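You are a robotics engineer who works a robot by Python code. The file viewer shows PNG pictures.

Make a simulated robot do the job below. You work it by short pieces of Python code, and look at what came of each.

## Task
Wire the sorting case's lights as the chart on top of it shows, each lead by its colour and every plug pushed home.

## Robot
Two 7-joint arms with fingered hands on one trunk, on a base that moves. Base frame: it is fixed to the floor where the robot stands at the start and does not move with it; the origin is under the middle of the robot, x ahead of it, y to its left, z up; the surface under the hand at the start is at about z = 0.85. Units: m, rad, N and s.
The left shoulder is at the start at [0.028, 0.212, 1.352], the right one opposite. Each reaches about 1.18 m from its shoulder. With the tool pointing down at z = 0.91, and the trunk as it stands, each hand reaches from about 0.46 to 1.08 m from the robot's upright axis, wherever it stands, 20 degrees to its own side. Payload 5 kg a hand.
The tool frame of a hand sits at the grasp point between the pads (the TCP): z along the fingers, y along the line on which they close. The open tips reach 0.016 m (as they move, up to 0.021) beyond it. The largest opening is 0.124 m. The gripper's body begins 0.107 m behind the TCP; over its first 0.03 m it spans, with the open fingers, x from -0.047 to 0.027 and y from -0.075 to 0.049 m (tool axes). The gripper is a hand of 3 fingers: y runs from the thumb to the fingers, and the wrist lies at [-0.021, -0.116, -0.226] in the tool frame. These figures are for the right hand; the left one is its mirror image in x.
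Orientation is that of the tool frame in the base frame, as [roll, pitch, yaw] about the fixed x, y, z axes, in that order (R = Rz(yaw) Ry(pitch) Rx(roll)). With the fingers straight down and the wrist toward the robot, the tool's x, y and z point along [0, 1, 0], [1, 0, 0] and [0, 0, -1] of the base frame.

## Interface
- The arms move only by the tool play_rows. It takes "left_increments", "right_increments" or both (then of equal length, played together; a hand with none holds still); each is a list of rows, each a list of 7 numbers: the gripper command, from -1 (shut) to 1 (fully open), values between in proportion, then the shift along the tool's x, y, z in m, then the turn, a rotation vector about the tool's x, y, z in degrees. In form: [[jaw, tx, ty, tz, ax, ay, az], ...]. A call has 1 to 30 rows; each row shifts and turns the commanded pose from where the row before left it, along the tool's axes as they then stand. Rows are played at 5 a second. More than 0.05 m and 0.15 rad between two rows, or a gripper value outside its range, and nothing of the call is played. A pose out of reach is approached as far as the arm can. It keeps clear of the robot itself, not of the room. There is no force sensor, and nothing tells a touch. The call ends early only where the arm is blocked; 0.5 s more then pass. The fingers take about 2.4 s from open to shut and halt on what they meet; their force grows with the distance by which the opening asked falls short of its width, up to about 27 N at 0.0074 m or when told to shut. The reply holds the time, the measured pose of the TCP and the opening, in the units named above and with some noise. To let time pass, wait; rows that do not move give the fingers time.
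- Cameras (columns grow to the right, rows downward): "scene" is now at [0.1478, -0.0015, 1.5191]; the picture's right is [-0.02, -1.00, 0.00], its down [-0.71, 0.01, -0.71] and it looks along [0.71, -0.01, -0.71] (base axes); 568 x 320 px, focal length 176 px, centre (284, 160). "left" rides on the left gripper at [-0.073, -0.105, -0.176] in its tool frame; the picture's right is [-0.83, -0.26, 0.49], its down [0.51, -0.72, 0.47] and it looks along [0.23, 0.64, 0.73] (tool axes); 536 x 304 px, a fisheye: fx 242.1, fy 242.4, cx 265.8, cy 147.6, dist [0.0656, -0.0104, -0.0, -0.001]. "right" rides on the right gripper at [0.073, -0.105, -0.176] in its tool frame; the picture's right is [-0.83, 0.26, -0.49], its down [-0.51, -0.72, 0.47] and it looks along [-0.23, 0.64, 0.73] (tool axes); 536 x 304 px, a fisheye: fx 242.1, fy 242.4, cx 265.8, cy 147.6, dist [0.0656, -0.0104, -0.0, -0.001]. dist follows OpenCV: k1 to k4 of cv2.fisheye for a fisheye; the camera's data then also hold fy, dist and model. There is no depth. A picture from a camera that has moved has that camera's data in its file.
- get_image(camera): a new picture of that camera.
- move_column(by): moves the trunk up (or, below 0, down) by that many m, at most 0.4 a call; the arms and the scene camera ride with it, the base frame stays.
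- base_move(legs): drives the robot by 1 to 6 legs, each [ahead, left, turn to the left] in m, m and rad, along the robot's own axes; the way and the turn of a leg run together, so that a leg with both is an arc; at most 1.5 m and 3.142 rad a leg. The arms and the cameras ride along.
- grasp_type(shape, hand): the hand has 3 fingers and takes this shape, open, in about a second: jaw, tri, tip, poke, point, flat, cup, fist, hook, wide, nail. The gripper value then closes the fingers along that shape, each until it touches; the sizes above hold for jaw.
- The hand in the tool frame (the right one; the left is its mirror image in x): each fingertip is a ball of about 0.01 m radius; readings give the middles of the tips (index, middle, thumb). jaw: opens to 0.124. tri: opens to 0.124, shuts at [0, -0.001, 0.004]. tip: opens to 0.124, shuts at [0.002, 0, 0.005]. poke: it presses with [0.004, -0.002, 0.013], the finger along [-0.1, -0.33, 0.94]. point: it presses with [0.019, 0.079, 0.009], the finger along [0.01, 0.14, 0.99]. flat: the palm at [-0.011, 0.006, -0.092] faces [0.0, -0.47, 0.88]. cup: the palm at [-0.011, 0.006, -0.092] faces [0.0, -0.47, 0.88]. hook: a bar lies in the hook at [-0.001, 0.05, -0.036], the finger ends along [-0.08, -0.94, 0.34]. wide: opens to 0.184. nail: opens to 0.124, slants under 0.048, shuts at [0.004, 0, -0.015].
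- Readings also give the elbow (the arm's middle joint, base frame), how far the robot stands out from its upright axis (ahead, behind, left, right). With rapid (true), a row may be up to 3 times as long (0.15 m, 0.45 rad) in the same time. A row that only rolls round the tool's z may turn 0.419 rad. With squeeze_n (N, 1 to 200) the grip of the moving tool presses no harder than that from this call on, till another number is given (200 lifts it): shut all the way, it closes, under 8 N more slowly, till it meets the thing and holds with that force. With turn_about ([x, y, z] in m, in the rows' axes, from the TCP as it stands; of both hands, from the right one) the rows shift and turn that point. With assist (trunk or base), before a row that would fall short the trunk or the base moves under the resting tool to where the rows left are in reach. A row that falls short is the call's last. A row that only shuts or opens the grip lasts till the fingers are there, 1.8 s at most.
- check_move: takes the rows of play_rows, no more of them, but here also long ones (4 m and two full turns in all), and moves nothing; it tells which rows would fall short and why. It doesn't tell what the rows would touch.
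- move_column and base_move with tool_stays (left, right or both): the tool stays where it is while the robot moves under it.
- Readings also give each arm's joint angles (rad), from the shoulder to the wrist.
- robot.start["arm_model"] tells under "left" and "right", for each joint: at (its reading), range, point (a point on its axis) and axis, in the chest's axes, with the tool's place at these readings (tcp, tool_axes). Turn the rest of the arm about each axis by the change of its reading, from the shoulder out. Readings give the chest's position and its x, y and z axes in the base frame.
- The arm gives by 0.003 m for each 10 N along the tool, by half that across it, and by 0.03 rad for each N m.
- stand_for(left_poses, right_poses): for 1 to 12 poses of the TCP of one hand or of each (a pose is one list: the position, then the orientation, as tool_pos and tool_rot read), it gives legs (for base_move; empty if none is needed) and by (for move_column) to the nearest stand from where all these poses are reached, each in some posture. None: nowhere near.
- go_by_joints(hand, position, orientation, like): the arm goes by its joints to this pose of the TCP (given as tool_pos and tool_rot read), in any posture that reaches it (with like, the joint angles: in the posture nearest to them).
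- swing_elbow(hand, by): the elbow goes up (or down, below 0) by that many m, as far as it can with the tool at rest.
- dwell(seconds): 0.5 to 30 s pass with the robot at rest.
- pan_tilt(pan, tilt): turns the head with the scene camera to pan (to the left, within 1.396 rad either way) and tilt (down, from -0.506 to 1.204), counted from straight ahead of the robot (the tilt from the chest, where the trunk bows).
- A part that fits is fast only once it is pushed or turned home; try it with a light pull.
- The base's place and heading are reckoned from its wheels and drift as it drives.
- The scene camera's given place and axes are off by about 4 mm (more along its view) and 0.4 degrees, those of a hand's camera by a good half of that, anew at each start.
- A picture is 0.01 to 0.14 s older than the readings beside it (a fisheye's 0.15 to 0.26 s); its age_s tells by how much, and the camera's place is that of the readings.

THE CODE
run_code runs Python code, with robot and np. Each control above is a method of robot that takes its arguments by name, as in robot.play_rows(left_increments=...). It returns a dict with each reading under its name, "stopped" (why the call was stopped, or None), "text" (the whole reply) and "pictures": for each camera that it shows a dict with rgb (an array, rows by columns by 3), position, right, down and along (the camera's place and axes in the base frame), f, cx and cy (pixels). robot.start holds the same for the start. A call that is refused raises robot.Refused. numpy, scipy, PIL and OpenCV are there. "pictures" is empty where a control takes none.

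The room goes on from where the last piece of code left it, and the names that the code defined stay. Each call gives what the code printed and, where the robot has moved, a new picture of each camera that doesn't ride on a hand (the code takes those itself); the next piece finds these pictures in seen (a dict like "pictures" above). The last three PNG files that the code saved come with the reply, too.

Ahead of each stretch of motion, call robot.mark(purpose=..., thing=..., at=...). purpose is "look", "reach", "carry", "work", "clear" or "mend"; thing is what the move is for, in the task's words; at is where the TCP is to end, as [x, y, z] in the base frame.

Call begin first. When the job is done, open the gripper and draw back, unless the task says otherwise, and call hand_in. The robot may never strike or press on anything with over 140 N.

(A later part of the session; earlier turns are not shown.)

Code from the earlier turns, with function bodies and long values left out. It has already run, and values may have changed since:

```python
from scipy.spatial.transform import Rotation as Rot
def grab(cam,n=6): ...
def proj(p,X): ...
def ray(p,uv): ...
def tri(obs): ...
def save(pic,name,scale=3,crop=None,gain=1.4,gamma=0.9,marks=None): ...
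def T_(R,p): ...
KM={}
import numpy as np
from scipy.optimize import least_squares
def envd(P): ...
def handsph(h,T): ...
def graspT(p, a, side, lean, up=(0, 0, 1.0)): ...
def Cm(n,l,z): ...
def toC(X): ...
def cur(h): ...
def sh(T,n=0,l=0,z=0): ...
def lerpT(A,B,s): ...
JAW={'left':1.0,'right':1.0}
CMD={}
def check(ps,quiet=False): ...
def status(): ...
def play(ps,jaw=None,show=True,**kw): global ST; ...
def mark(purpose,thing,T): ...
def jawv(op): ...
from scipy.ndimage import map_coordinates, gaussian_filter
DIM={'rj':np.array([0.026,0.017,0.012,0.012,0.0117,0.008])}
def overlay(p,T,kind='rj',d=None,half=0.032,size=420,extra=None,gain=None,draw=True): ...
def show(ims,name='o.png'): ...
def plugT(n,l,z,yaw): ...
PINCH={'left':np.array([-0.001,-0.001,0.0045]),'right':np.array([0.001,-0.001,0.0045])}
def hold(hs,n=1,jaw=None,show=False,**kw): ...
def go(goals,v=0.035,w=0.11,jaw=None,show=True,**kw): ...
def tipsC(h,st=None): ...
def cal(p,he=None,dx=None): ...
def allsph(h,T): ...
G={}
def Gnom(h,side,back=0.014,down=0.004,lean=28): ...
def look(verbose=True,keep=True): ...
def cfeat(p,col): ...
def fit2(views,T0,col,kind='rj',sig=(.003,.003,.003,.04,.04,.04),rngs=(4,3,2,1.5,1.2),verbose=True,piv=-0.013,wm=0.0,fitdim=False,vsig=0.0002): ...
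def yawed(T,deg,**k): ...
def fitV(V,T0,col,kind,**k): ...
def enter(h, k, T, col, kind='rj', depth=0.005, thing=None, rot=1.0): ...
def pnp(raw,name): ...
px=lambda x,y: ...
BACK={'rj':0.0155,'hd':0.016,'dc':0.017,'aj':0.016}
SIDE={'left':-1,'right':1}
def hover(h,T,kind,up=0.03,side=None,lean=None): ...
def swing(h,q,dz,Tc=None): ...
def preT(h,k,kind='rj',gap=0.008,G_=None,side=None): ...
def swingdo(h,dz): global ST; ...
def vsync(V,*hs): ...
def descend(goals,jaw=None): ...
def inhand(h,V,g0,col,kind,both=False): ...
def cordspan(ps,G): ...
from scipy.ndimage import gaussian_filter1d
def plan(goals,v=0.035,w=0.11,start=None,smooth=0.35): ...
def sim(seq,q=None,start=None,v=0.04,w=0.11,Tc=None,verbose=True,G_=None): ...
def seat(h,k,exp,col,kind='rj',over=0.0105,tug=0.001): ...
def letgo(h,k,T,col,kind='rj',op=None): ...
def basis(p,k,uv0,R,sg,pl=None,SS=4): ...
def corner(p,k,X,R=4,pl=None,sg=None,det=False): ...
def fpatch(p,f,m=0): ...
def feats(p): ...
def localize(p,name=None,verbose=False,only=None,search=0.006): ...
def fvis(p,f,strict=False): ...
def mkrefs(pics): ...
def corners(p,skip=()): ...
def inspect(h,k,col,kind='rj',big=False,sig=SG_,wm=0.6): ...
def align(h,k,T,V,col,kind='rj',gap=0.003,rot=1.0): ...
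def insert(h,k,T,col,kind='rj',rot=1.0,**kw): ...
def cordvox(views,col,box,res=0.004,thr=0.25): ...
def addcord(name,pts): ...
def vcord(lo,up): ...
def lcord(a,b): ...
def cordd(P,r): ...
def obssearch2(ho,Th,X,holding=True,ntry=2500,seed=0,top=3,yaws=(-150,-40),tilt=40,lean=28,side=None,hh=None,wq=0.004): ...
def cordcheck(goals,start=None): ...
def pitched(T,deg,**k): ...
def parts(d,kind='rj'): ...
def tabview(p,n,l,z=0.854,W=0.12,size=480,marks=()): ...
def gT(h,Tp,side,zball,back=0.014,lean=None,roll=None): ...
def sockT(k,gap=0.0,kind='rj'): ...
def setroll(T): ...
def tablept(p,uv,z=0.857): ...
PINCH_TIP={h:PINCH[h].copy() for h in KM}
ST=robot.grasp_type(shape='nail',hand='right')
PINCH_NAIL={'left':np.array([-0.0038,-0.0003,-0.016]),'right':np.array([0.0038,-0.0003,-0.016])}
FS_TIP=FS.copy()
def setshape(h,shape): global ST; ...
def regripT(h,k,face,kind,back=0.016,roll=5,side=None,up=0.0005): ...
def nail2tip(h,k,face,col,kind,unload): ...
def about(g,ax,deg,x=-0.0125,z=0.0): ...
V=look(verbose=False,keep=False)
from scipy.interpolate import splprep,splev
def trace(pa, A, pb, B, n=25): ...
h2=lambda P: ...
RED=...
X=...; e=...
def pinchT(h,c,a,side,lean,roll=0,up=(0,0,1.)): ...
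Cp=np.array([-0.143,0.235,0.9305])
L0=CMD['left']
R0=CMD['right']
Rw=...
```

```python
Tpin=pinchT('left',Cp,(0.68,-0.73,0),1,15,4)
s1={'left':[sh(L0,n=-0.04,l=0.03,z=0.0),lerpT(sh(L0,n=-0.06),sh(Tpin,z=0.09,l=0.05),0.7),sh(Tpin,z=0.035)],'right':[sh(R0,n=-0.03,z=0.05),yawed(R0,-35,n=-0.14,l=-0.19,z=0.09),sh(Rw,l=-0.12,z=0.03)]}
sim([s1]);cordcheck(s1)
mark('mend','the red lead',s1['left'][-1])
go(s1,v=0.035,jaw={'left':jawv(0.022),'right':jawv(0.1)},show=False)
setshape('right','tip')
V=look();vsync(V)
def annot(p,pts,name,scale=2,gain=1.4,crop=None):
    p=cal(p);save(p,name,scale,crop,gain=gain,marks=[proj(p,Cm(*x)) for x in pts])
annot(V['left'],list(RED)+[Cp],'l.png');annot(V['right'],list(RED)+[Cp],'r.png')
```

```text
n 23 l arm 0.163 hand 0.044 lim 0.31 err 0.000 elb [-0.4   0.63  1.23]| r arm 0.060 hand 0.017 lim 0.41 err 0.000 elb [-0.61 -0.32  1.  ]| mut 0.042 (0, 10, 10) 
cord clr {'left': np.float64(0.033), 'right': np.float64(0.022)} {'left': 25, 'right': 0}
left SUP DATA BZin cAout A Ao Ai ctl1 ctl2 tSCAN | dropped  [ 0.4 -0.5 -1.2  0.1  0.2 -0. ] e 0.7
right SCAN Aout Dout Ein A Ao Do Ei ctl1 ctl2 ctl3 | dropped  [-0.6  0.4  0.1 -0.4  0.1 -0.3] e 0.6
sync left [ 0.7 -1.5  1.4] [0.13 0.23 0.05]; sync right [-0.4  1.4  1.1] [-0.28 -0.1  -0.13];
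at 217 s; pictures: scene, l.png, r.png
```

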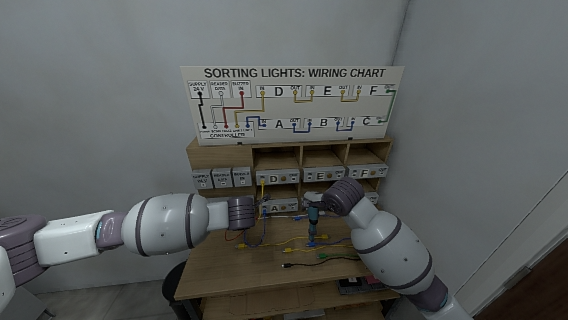

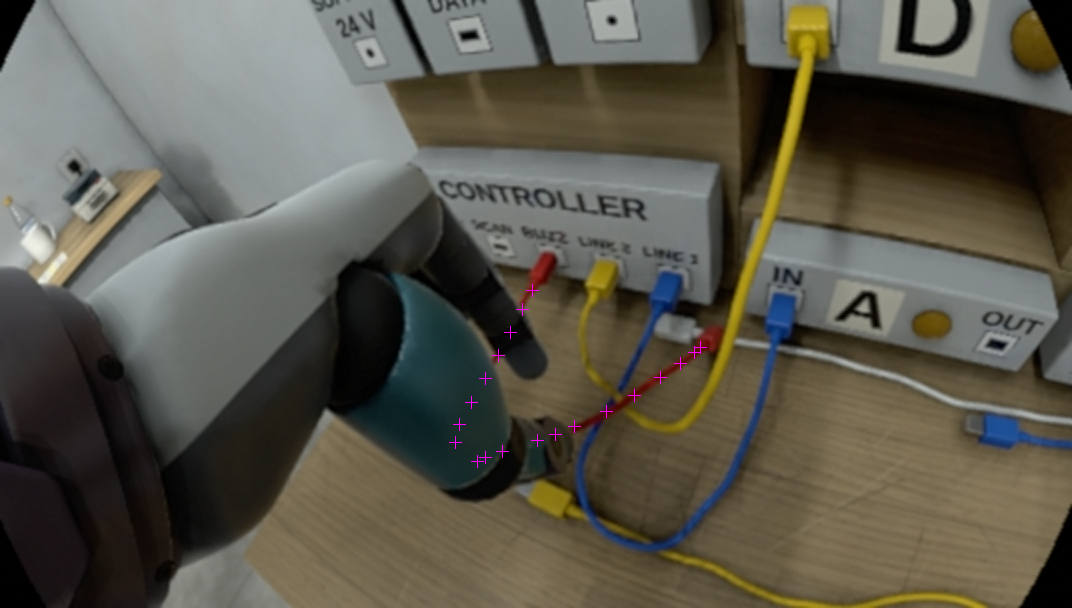

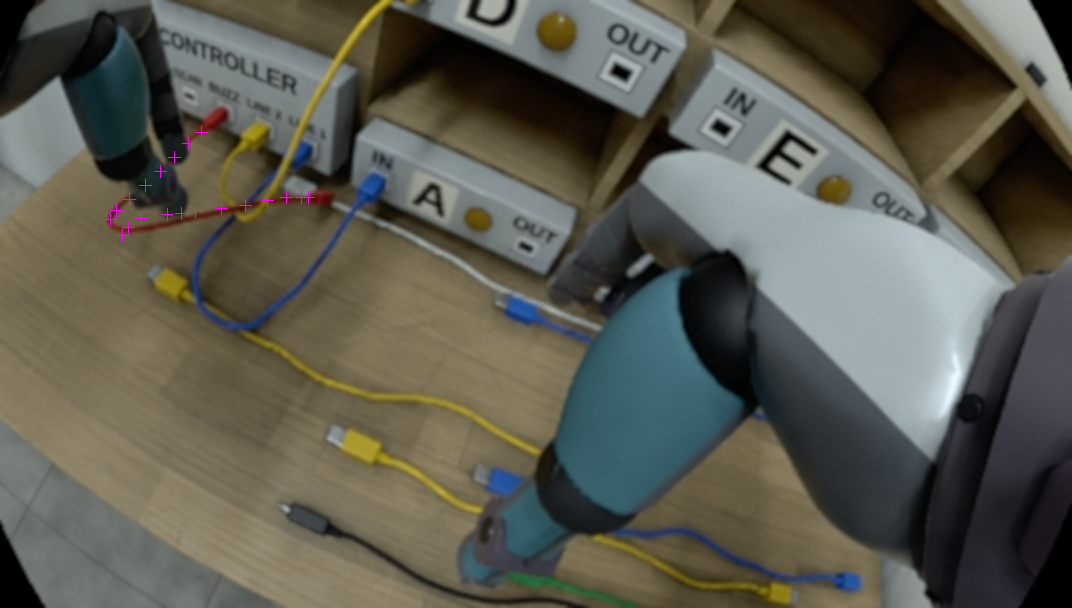

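```python
def cordcentre(p,col,X,rng=8):
    # nearest ridge of that colour to the projection of X, across the cord
    p=cal(p);uv=proj(p,Cm(*X[0]));t=proj(p,Cm(*X[1]))-uv;t/=np.linalg.norm(t);n=np.array([-t[1],t[0]]);s=np.arange(-rng,rng,0.25)
    pr=sum(map_coordinates(cfeat(p,col),(uv+s[:,None]*n+k*t).T[::-1],order=1) for k in(-1,0,1));w=np.clip(pr-0.5*(pr.max()+np.median(pr)),0,None);return uv+n*(w@s/w.sum()),n
camo=np.array([-0.19,0.22,1.17]);new=[]
for i in(10,11,12,13):
    uv,n=cordcentre(V['right'],'red',RED[[i,i+1]]);d=camo-RED[i];d/=np.linalg.norm(d)
    s_=least_squares(lambda t:(proj(V['right'],Cm(*(RED[i]+t*d)))-uv)@n,[0.0]).x[0];new.append(RED[i]+s_*d);print(new[-1].round(4),proj(V['left'],Cm(*new[-1]))*2)
Cp=new[1]*0.4+new[2]*0.6;d=new[3]-new[0];print(Cp,d/np.linalg.norm(d))
Tpin=pinchT('left',Cp+[0,0,-0.001],(d[0],d[1],0),1,15,4)
mark('mend','the red lead',Tpin)
go({'left':[sh(Tpin,z=0.015),Tpin]},v=0.01,show=False)
V=look(verbose=False,keep=False)
Tq=plugT(*Cp,0)
show([overlay(V[h],Tq,draw=False,half=0.04,size=450,extra=list(tipsC('left'))+[Cp]) for h in KM])
```

```text
[-0.1608  0.2586  0.919 ] [507.6256301  455.60554569]
[-0.1479  0.2423  0.9205] [543.16907454 444.1592956 ]
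[-0.1339  0.2281  0.9228] [577.08515705 428.24001342]
[-0.1186  0.2171  0.9201] [608.14806372 411.90580131]
[-0.13947579  0.23377437  0.92187208] [ 0.71328697 -0.70059474  0.01971575]
at 223 s; pictures: scene, o.png
```

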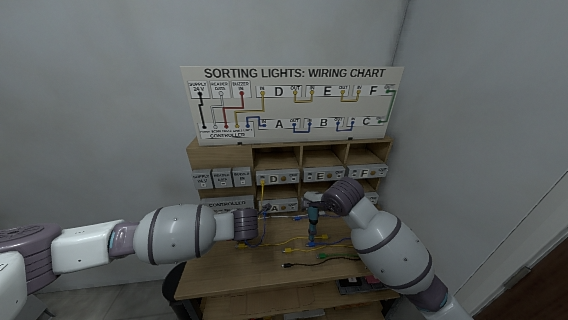

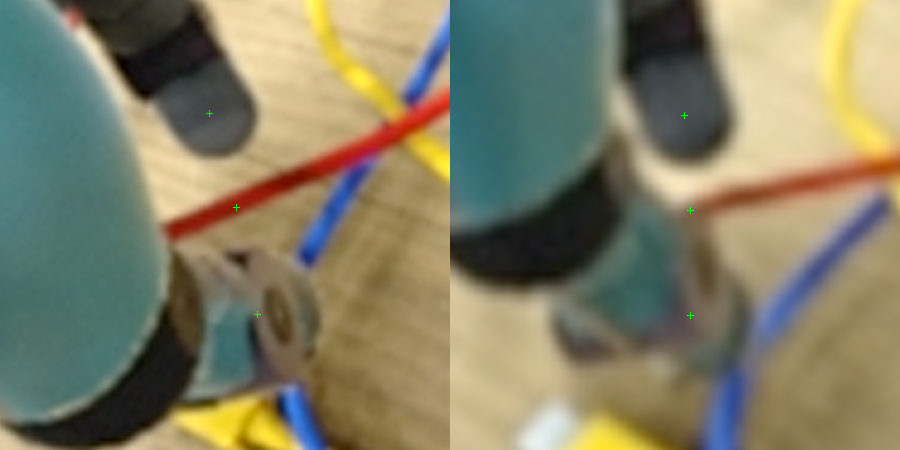

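```python
hold(['left'],1,jaw={'left':-1},squeeze_n=10);print(ST['left_fingertips'],ST['left_opening'])
Tpre=pinchT('left',(-0.16,0.345,0.995),(-0.2,-1,0),1,20,4)
s3={'left':[sh(Tpin,z=0.07,n=-0.012,l=0.02),lerpT(sh(Tpin,z=0.09,n=-0.03),Tpre,0.5),Tpre]}
sim([s3])
mark('mend','the red lead',Tpre)
go(s3,v=0.015,w=0.07,show=False)
ST=robot.dwell(seconds=0.6)
V=look()
save(V['left'],'l.png',2,gain=1.3);save(V['right'],'r.png',2,gain=1.3)
```

```text
[[-0.0044, 0.0095, 0.0061], [0.0126, -0.0037, -0.0562], [-0.0001, -0.0117, 0.0051]] 0.0
 n 15 l arm 0.194 hand 0.096 lim 0.29 err 0.000 elb [-0.56  0.78  1.31]| mut 0.110 (3, 10, 10) 
left Aout Bout SUP DATA BZin A ctl2 ctl3 tSUP tDATA | dropped  [-0.3  0.3 -0.8 -0.2 -0.2  0.1] e 0.7
right POWER SCAN Aout Dout Ein A Ao Do Ei ctl2 | dropped  [-0.7  0.4  0.1 -0.4  0.1 -0.2] e 0.6
at 238 s; pictures: scene, l.png, r.png
```

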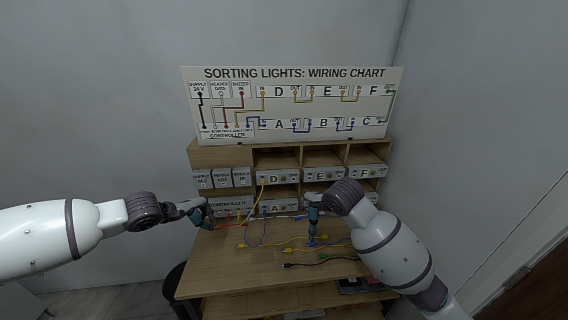

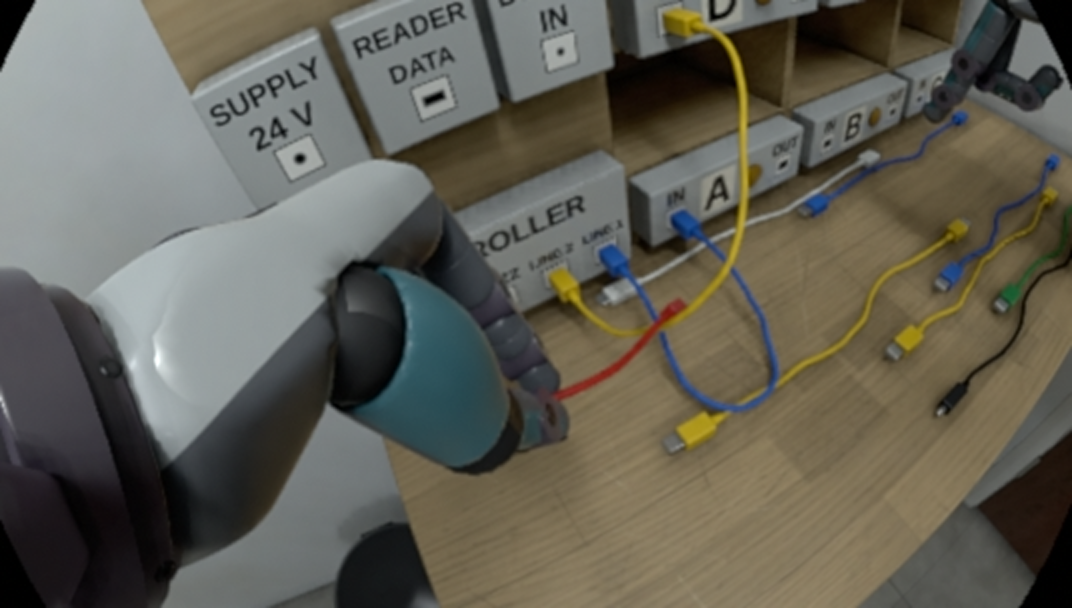

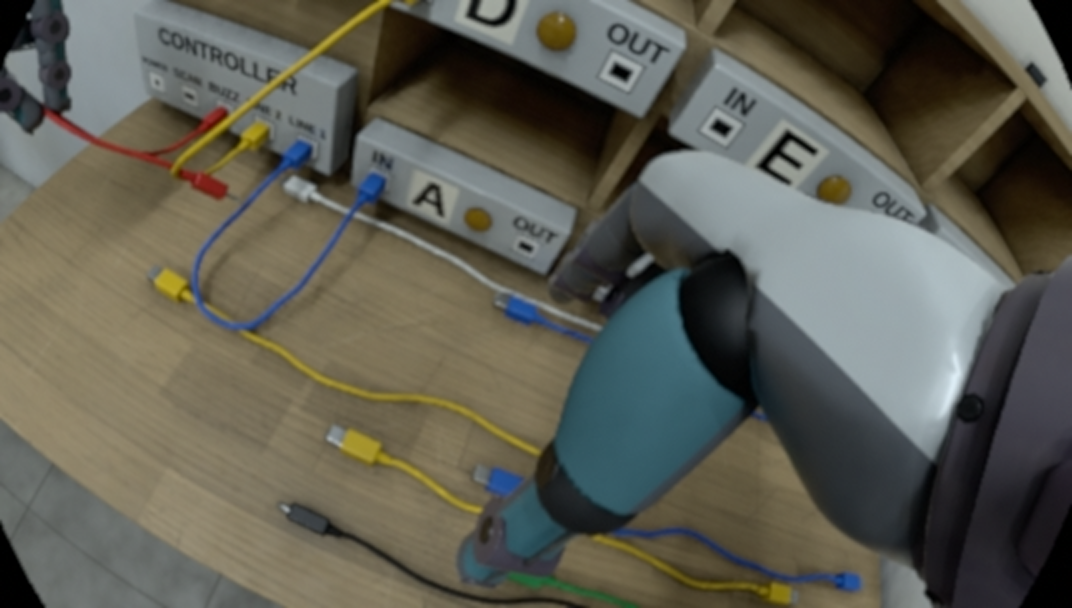

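```python
X,e=tri([(V['left'],h2([(675,309)])[0]),(V['right'],h2([(209,186)])[0])]);print(toC(X),e)
Tpre2=pinchT('left',(-0.16,0.37,1.005),(-0.78,-0.62,0),1,20,4)
s={'left':[Tpre2]};sim([s])
mark('mend','the red lead',Tpre2)
go(s,v=0.012,w=0.08,show=False)
ST=robot.dwell(seconds=1.0)
V=look()
save(V['left'],'l.png',2,gain=1.3);save(V['right'],'r.png',4,gain=1.5,crop=(0,0,220,180))
```

```text
[-0.11312348  0.23252804  0.93362944] [array([0.21, 0.41]), array([ 0.2 , -0.38])]
 n 9 l arm 0.122 hand 0.092 lim 0.47 err 0.000 elb [-0.53  0.76  1.31]| mut 0.290 (0, 10, 10) 
left POWER cDATA cBZin cBZin cBZin tDATA tBZin | dropped  [ 0.2  0.2  0.1  0.1  0.1 -0.1] e 0.8
right POWER SCAN Aout Dout Ein A Ao Do Ei | dropped  [-0.6  0.3  0.1 -0.4  0.1 -0.3] e 0.6
at 247 s; pictures: scene, l.png, r.png
```

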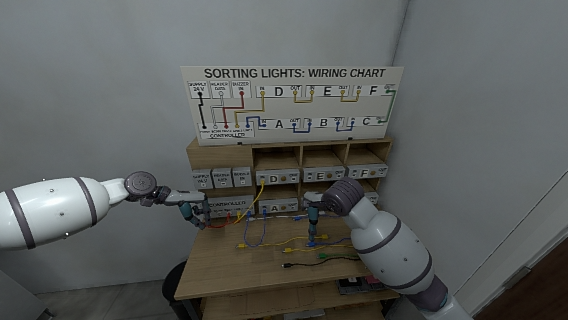

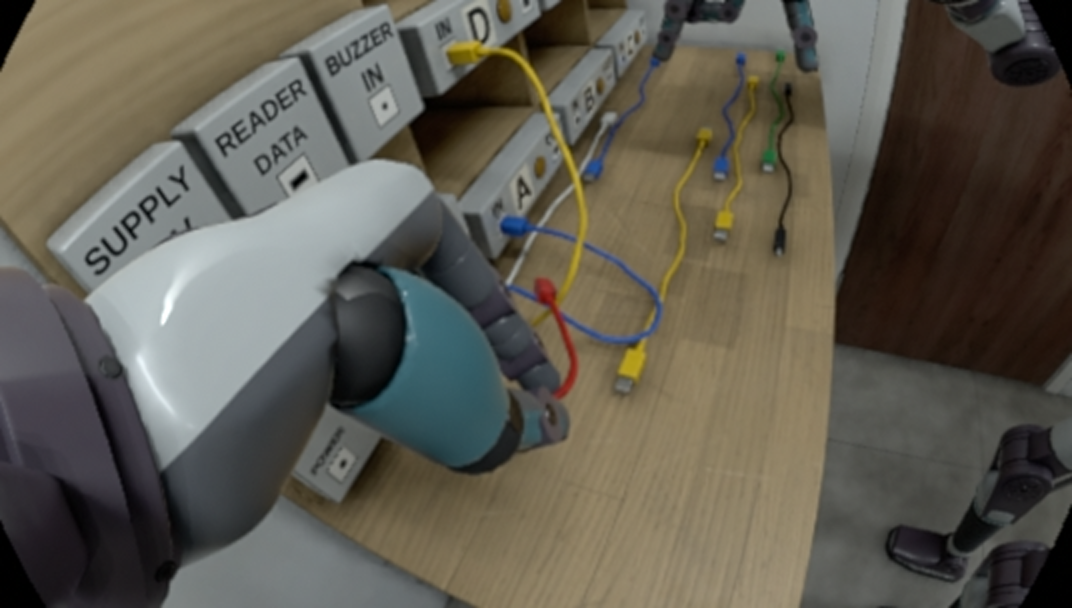

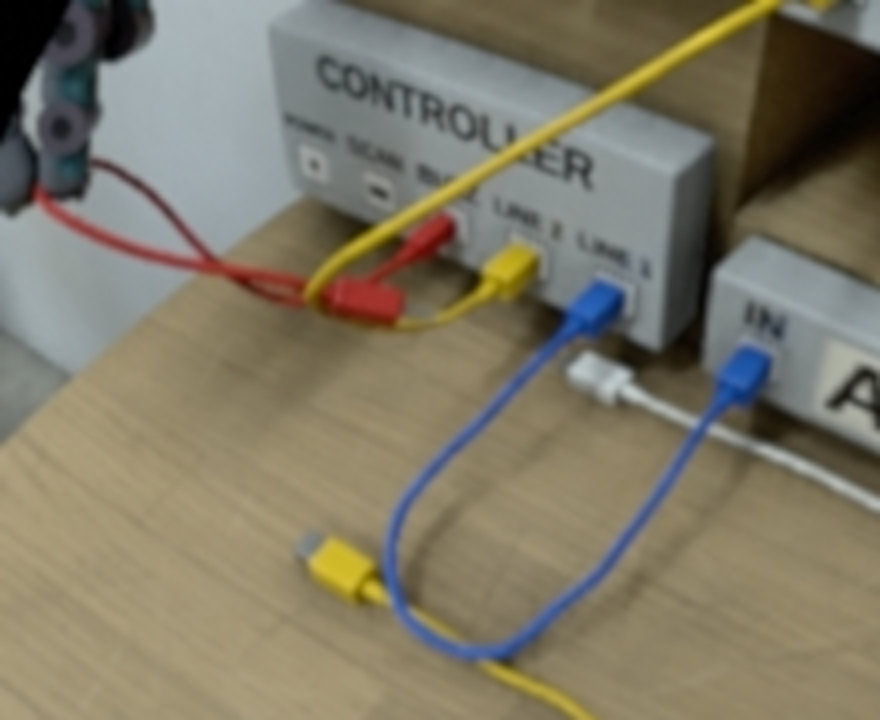

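```python
Tpre3=pinchT('left',(-0.12,0.432,0.995),(-0.7,-0.7,0),1,20,4)
s={'left':[Tpre3]};sim([s])
mark('mend','the red lead',Tpre3)
go(s,v=0.009,w=0.08,show=False)
ST=robot.dwell(seconds=1.0)
V=look(verbose=False)
save(V['left'],'l.png',2,gain=1.3);save(V['right'],'r.png',4,gain=1.5,crop=(0,0,220,150))
```

```text
n 3 l arm 0.122 hand 0.057 lim 0.70 err 0.000 elb [-0.53  0.77  1.3 ]| mut 0.361 (0, 15, 15)
at 255 s; pictures: scene, l.png, r.png
```

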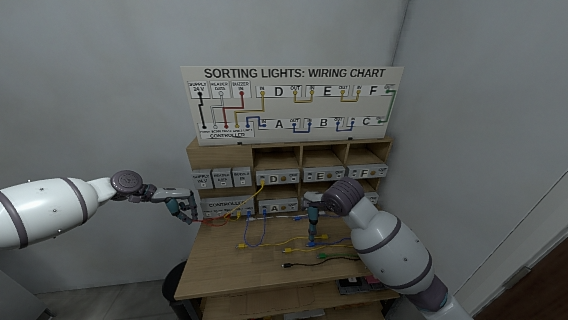

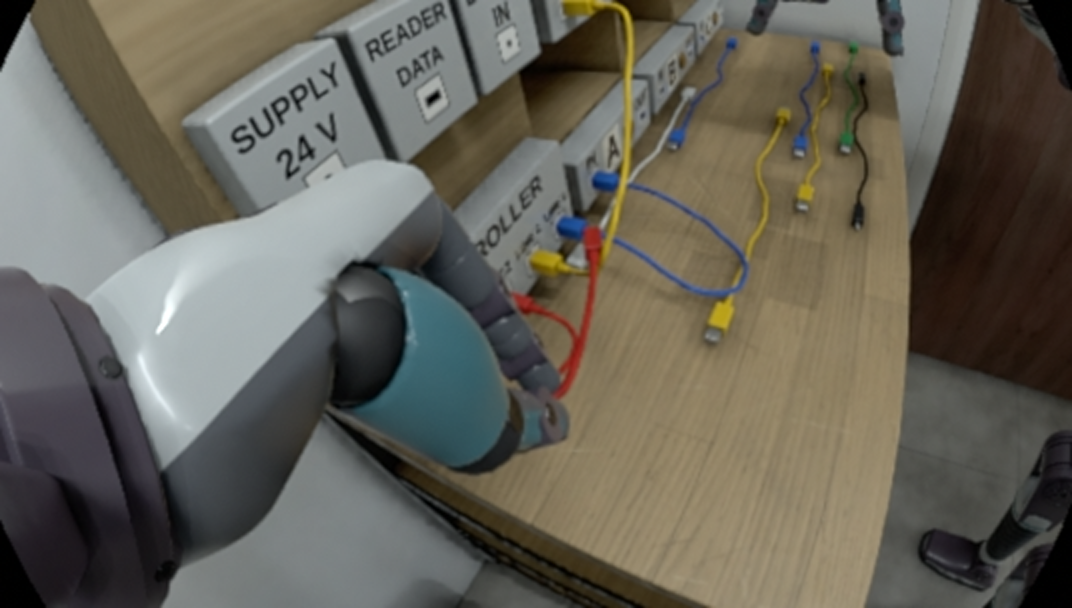

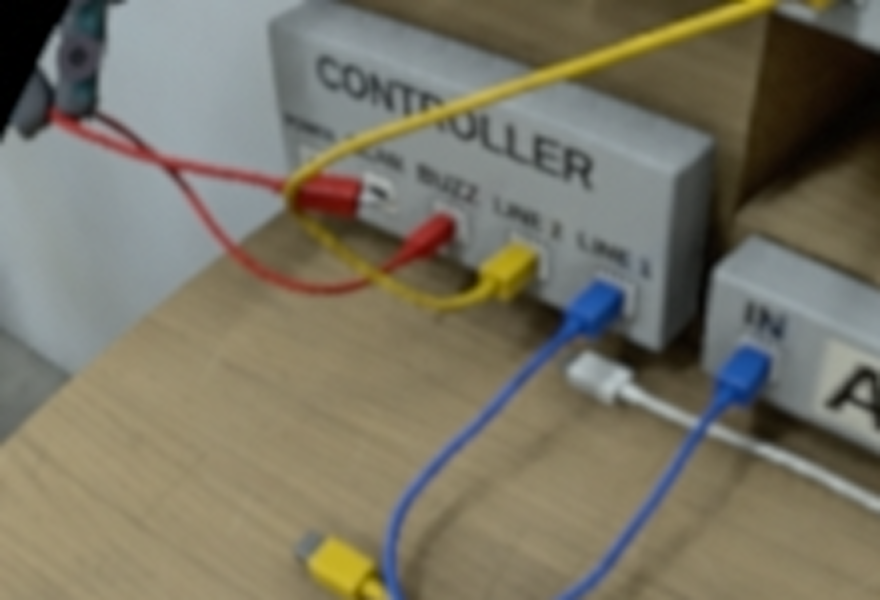

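```python
h4=lambda P:[((x+.5)/4-.5,(y+.5)/4-.5) for x,y in P]
X,e=tri([(V['left'],h2([(592,240)])[0]),(V['right'],h4([(333,196)])[0])]);PLUGC=toC(X);print('plug',PLUGC,e)
def meet(pa,uv,pb,B):
    t,u=splprep(np.array(B,float).T,s=0,k=2);c=[tri([(cal(pa),uv),(cal(pb),b)]) for b in np.array(splev(np.linspace(0,1,200),t)).T];i=np.argmin([np.abs(x[1]).sum() for x in c]);return toC(c[i][0]),np.abs(c[i][1]).sum()
YB=h4([(291,192),(305,172),(335,153),(390,133),(450,114),(525,90),(600,66),(680,39),(760,12)])
YP=[]
for uv in h2([(603,255),(612,228),(621,190),(627,150),(630,110),(630,70),(628,30)]):
    x,e=meet(V['left'],uv,V['right'],YB);YP.append(x);print(x.round(3),round(e,2))
print(cur('left')[:3,3],toC(V['left']['position']))
```

```text
plug [-0.08189305  0.30095983  0.96733927] [array([0.49, 0.48]), array([ 0.34, -0.51])]
[-0.094  0.313  0.97 ] 2.38
[-0.097  0.301  0.983] 0.32
[-0.097  0.282  0.999] 0.0
[-0.092  0.256  1.013] 0.26
[-0.084  0.228  1.027] 0.0
[-0.074  0.197  1.043] 0.22
[-0.062  0.165  1.063] 0.18
[-0.11774563  0.43319291  0.9991    ] [-0.20849733  0.51089364  1.18184711]
at 255 s; pictures: none, as the robot has not moved
```

```python
T4=sh(CMD['left'],n=0.012,l=0.032,z=-0.004)
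mark('mend','the red lead',T4)
go({'left':[T4]},v=0.006,show=False)
ST=robot.dwell(seconds=1.0);print(ST['left_fingertips'])
V=look(verbose=False,keep=False)
save(V['left'],'l.png',2,gain=1.3);save(V['right'],'r.png',4,gain=1.5,crop=(0,0,220,150))
```

```text
[[-0.0053, 0.0089, 0.0063], [0.0135, -0.0019, -0.0712], [-0.0008, -0.0108, 0.0047]]
at 263 s; pictures: scene, l.png, r.png
```

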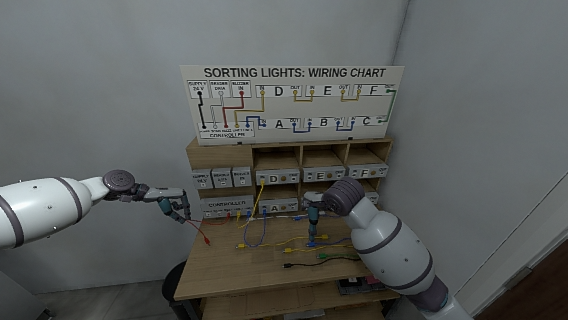

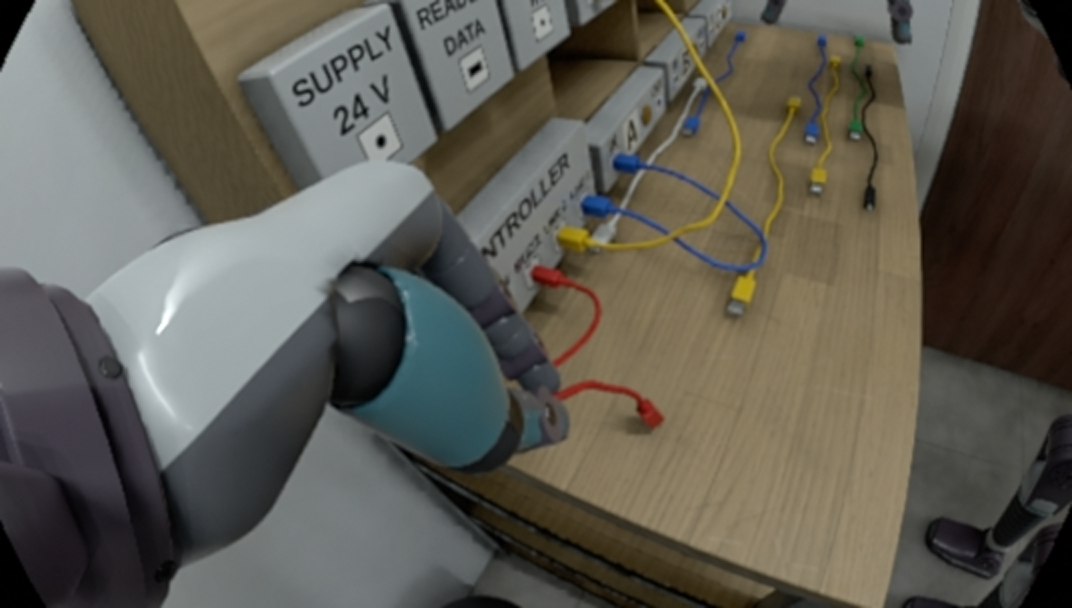

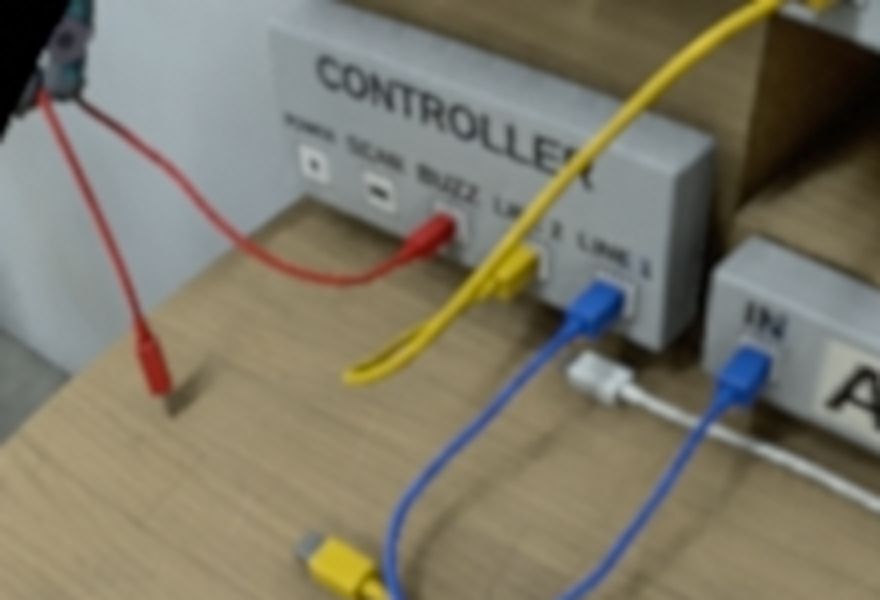

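```python
import types
V=look(verbose=True,keep=False)
sc=grab('scene')
status()
print(type(V),list(V.keys()))
save(sc,'s.png',scale=3)
save(V['left'],'l.png',scale=2)
save(V['right'],'r.png',scale=2)
print(CMD)
print(DIM,BACK,SIDE,PINCH,PINCH_TIP,PINCH_NAIL,G,JAW)
```

```text
left SUP DATA cBZin ctl1 ctl2 ctl3 tSUP | dropped  [ 0.  -0.1 -0.5  0.1  0.1 -0.1] e 0.9
right POWER SCAN Aout Dout Ein A Ao Do Ei ctl1 ctl2 | dropped  [-0.7  0.3  0.1 -0.4  0.1 -0.3] e 0.6
t 259.1
 left at [-0.1071  0.4635  0.9937] off [-1.4 -1.8 -1.2] mm [-0.   0.1  0.1] deg open 0.0000 clr 0.147/0.051 q [ 1.54  1.23 -1.57  1.52  2.21 -0.83 -0.62] tips [[-5.3, 8.9, 6.3], [-0.8, -10.8, 4.7]]
 right at [-0.1993 -0.0198  1.0147] off [ 0.8 -0.2  0.1] mm [-0.   0.1 -0. ] deg open 0.1146 clr 0.111/0.144 q [ 0.76  0.51 -0.52  2.1   0.54 -1.58  0.7 ] tips [[0.6, 68.9, 3.6], [-0.5, -72.4, 2.2]]
<class 'dict'> ['left', 'right']
{'left': array([[ 0.68133326,  0.7053843 , -0.19549417, -0.10573356],
       [ 0.64759279, -0.7053843 , -0.28819536,  0.46523909],
       [-0.341187  ,  0.06975647, -0.93740358,  0.99494689],
       [ 0.        ,  0.        ,  0.        ,  1.        ]]), 'right': array([[-0.00220612,  0.99998565,  0.00488257, -0.20009006],
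       [ 0.98510459,  0.00133372,  0.17195104, -0.01953193],
       [ 0.17194206,  0.00518918, -0.9850934 ,  1.01463927],
       [ 0.        ,  0.        ,  0.        ,  1.        ]])}
{'rj': array([0.0255, 0.0158, 0.0132, 0.012 , 0.0115, 0.008 ]), 'hd': array([0.026 , 0.02  , 0.011 , 0.01  , 0.013 , 0.0045]), 'dc': array([0.03  , 0.011 , 0.011 , 0.01  , 0.0055, 0.0055]), 'aj': array([0.025 , 0.011 , 0.011 , 0.014 , 0.0035, 0.0035])} {'rj': 0.0155, 'hd': 0.016, 'dc': 0.017, 'aj': 0.015} {'left': -1, 'right': 1} {'left': array([-0.001 , -0.001 ,  0.0045]), 'right': array([ 0.001 , -0.001 ,  0.0045])} {'left': array([-0.001 , -0.001 ,  0.0045]), 'right': array([ 0.001 , -0.001 ,  0.0045])} {'left': array([-0.0038, -0.0003, -0.016 ]), 'right': array([ 0.0038, -0.0003, -0.016 ])} {'left': array([[ 9.18552218e-01,  8.87713559e-02,  3.85203153e-01,
         7.02722243e-03],
       [ 6.42078592e-02, -9.95023306e-01,  7.61969270e-02,
        -5.96787289e-04],
       [ 3.90050219e-01, -4.52577865e-02, -9.19680683e-01,
        -3.74345416e-03],
       [ 0.00000000e+00,  0.00000000e+00,  0.00000000e+00,
         1.00000000e+00]]), 'right': array([[-0.99443847,  0.10389549,  0.01725831, -0.0082763 ],
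       [ 0.10528716,  0.98473618,  0.13859749,  0.00392778],
       [-0.00259523,  0.13964376, -0.99019841, -0.01107784],
       [ 0.        ,  0.        ,  0.        ,  1.        ]])} {'left': -1, 'right': 1.0}
at 272 s; pictures: s.png, l.png, r.png
```

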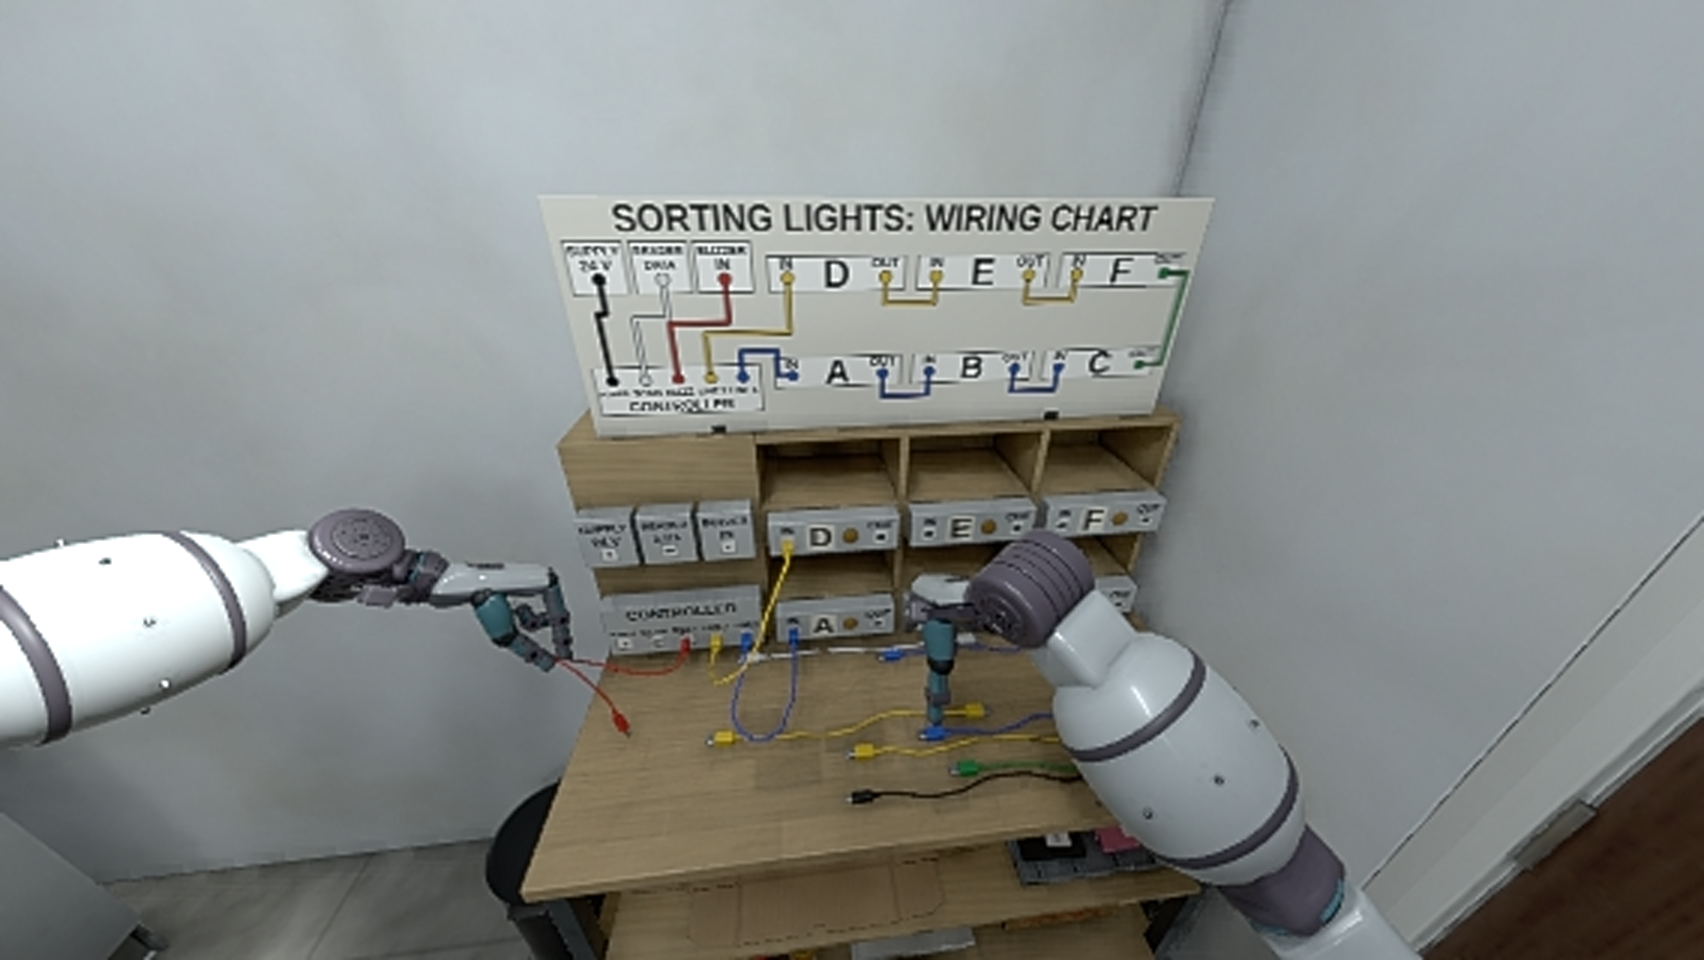

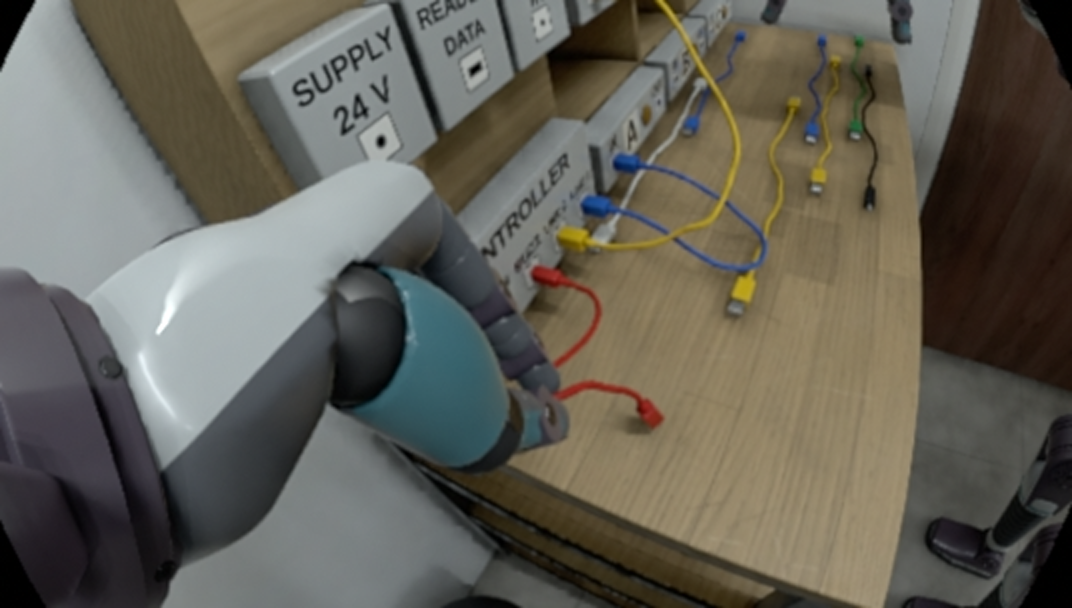

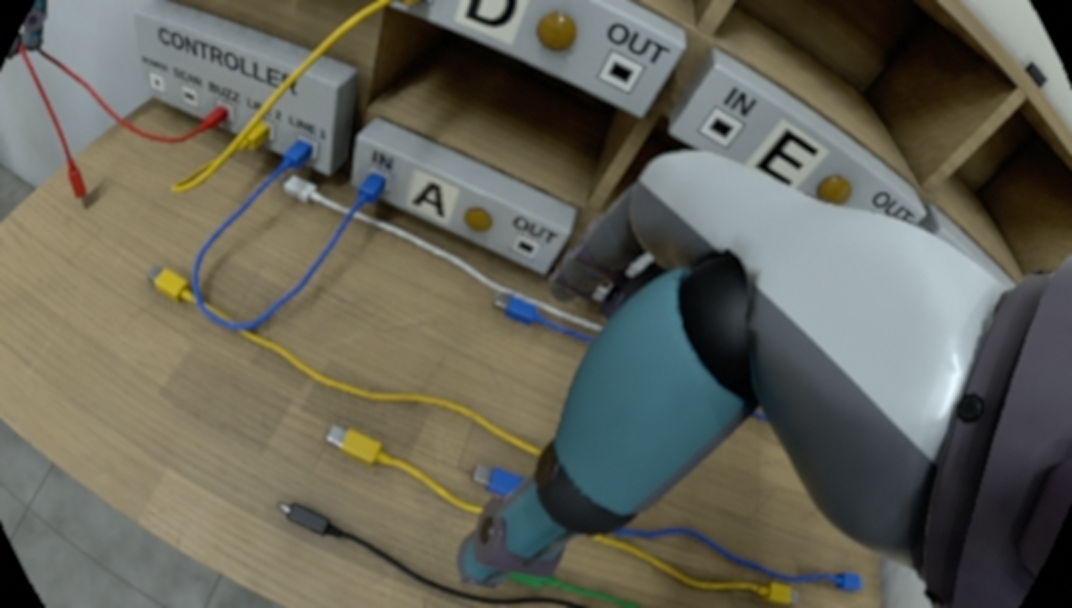

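```python
import dis
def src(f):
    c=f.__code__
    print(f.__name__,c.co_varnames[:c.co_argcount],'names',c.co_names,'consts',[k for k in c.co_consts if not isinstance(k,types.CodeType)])
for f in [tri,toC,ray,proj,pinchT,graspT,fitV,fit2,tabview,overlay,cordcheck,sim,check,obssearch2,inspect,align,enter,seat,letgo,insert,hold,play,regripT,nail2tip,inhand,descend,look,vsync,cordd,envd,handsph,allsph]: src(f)
print(Gnom('right',1).round(3))
print(V['left'].keys())
X=tri([(V['left'],(650/2,413/2)),(V['right'],(78/2,183/2)),(sc,(621/3,722/3))]);print(X)
```

```text
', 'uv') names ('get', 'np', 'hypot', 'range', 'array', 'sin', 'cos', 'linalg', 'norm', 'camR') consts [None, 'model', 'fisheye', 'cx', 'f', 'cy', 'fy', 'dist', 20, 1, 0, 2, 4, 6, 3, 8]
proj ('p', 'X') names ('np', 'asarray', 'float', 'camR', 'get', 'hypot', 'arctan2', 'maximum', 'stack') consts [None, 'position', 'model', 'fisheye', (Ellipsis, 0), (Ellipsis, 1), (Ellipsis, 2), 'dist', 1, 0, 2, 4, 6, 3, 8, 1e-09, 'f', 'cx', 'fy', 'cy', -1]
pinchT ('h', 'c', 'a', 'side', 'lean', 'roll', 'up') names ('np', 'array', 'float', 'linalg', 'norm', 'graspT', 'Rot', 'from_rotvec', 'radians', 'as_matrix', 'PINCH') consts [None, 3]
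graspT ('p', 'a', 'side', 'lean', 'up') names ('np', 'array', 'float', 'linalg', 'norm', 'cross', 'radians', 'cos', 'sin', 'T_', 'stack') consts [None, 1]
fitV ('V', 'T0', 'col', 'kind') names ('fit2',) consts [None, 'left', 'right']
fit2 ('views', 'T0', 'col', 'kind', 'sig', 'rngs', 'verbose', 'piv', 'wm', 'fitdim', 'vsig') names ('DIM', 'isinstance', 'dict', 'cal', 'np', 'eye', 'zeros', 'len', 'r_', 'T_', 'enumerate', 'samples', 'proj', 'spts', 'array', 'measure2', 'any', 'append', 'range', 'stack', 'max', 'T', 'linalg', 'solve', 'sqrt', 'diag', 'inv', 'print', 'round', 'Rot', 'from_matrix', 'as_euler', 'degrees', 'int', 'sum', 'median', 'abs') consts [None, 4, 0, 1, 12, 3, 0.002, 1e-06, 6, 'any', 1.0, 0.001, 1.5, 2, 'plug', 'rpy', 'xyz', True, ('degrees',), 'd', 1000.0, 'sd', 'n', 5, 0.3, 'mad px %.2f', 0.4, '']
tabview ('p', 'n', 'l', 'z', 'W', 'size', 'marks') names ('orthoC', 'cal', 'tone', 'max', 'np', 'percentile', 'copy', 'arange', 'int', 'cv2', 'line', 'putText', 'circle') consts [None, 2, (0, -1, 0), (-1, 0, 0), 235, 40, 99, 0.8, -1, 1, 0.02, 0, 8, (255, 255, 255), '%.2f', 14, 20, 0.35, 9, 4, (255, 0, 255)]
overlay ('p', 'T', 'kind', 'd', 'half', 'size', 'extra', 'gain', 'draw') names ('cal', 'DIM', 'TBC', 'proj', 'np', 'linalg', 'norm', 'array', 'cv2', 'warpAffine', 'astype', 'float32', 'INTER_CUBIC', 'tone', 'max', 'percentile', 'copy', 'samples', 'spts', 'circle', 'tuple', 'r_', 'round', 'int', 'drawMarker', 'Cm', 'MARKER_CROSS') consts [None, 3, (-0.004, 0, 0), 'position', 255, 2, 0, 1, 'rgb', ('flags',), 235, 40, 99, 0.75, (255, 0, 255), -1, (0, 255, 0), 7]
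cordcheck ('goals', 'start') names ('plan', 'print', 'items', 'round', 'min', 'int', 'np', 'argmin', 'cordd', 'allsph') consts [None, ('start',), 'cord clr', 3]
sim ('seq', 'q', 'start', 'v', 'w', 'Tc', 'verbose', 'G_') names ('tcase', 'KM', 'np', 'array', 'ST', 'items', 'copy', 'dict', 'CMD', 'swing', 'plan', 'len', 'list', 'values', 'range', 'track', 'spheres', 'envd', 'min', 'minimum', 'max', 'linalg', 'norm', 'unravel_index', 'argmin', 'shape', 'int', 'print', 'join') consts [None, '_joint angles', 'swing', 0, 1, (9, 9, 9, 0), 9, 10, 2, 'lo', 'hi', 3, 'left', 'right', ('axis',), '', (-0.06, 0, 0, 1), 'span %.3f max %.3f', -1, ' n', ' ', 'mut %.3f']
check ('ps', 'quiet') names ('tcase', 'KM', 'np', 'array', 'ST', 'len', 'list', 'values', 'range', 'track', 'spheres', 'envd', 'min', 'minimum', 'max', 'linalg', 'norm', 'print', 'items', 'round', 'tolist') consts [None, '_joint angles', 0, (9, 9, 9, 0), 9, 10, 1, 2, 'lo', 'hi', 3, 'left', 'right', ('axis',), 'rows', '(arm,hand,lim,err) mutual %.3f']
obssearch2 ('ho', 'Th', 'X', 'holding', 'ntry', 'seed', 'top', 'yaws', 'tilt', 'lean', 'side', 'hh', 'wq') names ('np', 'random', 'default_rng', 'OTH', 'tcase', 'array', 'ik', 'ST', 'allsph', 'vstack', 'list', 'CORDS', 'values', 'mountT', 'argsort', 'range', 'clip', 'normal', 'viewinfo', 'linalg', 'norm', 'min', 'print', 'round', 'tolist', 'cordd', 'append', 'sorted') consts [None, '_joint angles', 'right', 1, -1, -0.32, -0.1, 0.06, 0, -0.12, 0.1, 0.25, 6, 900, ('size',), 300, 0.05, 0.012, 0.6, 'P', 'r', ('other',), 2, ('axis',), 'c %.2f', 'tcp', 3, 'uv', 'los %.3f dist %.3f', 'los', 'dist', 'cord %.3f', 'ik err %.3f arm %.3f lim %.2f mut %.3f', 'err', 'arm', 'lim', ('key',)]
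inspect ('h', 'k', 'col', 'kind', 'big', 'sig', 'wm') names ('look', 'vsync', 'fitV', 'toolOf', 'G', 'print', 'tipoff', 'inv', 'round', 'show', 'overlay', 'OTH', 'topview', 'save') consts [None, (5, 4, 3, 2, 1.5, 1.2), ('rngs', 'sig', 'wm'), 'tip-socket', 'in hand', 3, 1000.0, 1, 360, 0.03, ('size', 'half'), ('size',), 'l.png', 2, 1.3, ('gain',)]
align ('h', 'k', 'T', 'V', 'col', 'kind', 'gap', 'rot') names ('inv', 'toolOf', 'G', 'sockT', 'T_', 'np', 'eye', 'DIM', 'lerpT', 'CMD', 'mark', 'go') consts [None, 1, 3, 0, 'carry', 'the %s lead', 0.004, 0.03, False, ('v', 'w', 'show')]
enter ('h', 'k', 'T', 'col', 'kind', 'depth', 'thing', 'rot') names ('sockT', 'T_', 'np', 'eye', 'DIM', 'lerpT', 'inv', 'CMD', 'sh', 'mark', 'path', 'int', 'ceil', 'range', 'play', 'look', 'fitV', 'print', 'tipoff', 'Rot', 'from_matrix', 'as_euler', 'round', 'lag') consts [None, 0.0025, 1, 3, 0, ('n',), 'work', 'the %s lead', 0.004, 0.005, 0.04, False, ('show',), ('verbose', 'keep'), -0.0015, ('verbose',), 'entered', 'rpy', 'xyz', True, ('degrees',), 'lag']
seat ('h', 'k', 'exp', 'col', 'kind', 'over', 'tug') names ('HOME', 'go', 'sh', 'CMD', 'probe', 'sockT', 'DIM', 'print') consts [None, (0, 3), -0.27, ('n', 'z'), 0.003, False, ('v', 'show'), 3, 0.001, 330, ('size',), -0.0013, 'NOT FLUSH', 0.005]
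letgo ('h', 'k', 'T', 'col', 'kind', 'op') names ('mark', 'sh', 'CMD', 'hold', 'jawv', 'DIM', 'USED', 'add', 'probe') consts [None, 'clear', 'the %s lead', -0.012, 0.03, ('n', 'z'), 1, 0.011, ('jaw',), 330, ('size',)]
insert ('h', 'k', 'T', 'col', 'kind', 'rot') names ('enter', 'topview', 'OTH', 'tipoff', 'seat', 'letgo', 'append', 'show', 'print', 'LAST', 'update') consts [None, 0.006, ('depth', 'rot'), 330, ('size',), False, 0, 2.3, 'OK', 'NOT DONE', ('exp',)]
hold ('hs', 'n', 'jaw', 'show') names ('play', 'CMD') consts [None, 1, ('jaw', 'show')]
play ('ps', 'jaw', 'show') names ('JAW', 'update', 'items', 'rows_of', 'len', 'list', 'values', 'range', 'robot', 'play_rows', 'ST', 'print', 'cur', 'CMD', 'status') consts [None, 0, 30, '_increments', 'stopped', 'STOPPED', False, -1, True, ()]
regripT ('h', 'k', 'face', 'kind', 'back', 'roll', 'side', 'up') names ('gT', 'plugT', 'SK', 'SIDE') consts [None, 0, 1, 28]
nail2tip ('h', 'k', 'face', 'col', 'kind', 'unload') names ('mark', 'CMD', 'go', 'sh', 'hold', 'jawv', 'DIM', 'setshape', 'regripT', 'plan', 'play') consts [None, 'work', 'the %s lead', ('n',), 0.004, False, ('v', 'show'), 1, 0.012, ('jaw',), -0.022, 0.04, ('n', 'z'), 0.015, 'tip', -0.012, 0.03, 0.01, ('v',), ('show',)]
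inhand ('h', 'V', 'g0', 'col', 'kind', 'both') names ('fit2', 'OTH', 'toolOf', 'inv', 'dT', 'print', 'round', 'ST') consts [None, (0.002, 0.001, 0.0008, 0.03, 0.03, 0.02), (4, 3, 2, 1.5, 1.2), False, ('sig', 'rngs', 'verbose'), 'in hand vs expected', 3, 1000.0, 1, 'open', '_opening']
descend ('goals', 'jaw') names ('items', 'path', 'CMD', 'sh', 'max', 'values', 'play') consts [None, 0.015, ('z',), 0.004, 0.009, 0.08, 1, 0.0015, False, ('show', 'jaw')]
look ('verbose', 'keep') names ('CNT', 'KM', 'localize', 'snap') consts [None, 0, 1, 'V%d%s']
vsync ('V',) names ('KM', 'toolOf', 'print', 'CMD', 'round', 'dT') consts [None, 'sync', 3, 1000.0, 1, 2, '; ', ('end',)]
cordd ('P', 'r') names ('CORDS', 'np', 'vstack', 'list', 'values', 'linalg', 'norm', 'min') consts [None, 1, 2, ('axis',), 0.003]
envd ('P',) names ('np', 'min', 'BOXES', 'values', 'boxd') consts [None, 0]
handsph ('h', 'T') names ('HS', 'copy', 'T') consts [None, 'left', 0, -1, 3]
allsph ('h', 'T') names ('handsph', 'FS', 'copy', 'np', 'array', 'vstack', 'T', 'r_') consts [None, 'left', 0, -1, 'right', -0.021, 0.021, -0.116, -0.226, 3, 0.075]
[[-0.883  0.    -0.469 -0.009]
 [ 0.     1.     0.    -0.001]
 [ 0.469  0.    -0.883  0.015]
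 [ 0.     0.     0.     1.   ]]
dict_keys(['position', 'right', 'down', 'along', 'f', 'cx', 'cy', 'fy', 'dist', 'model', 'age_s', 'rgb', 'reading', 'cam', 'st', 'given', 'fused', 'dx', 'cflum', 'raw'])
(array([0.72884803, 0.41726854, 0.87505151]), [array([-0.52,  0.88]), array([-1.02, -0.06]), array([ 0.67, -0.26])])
at 272 s; pictures: none, as the robot has not moved
```

```python
Xc=toC(X[0]);print(Xc)
Tt=T_(np.eye(3),Xc)
show([overlay(V['left'],Tt,'aj',draw=False,half=0.06),overlay(V['right'],Tt,'aj',draw=False,half=0.06),overlay(sc,Tt,'aj',draw=False,half=0.06)])
def axT(p,a,up=(0,0,1.)):
    a=np.array(a,float);a/=np.linalg.norm(a);y=np.cross(up,a);y/=np.linalg.norm(y)
    return T_(np.stack([a,y,np.cross(a,y)],1),np.array(p,float))
a0=np.array([-0.3,-0.3,-0.9]);a0/=np.linalg.norm(a0)
T0=axT(Xc+0.0125*a0,a0)
r=fit2([V['left'],V['right'],sc],T0,'red','aj',sig=(0.004,0.004,0.004,0.01,0.2,0.2),rngs=(4,3,2,1.5,1.2))
print(type(r),r)
```

```text
[-0.13410364  0.39491699  0.87505151]
plug [-0.1364  0.3911  0.8658] rpy [  27.8   71.7 -104.9] d [-1.9 -1.   2. ] sd [0.4 0.3 0.3] [0.6 1.  1.6] n [24, 21, 8] mad px 0.29 
<class 'numpy.ndarray'> [[-0.08095064  0.74013765 -0.66756517 -0.13644307]
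 [-0.30327614 -0.65629651 -0.69086792  0.39114737]
 [-0.94945805  0.14653039  0.27759371  0.86575258]
 [ 0.          0.          0.          1.        ]]
at 272 s; pictures: o.png
```

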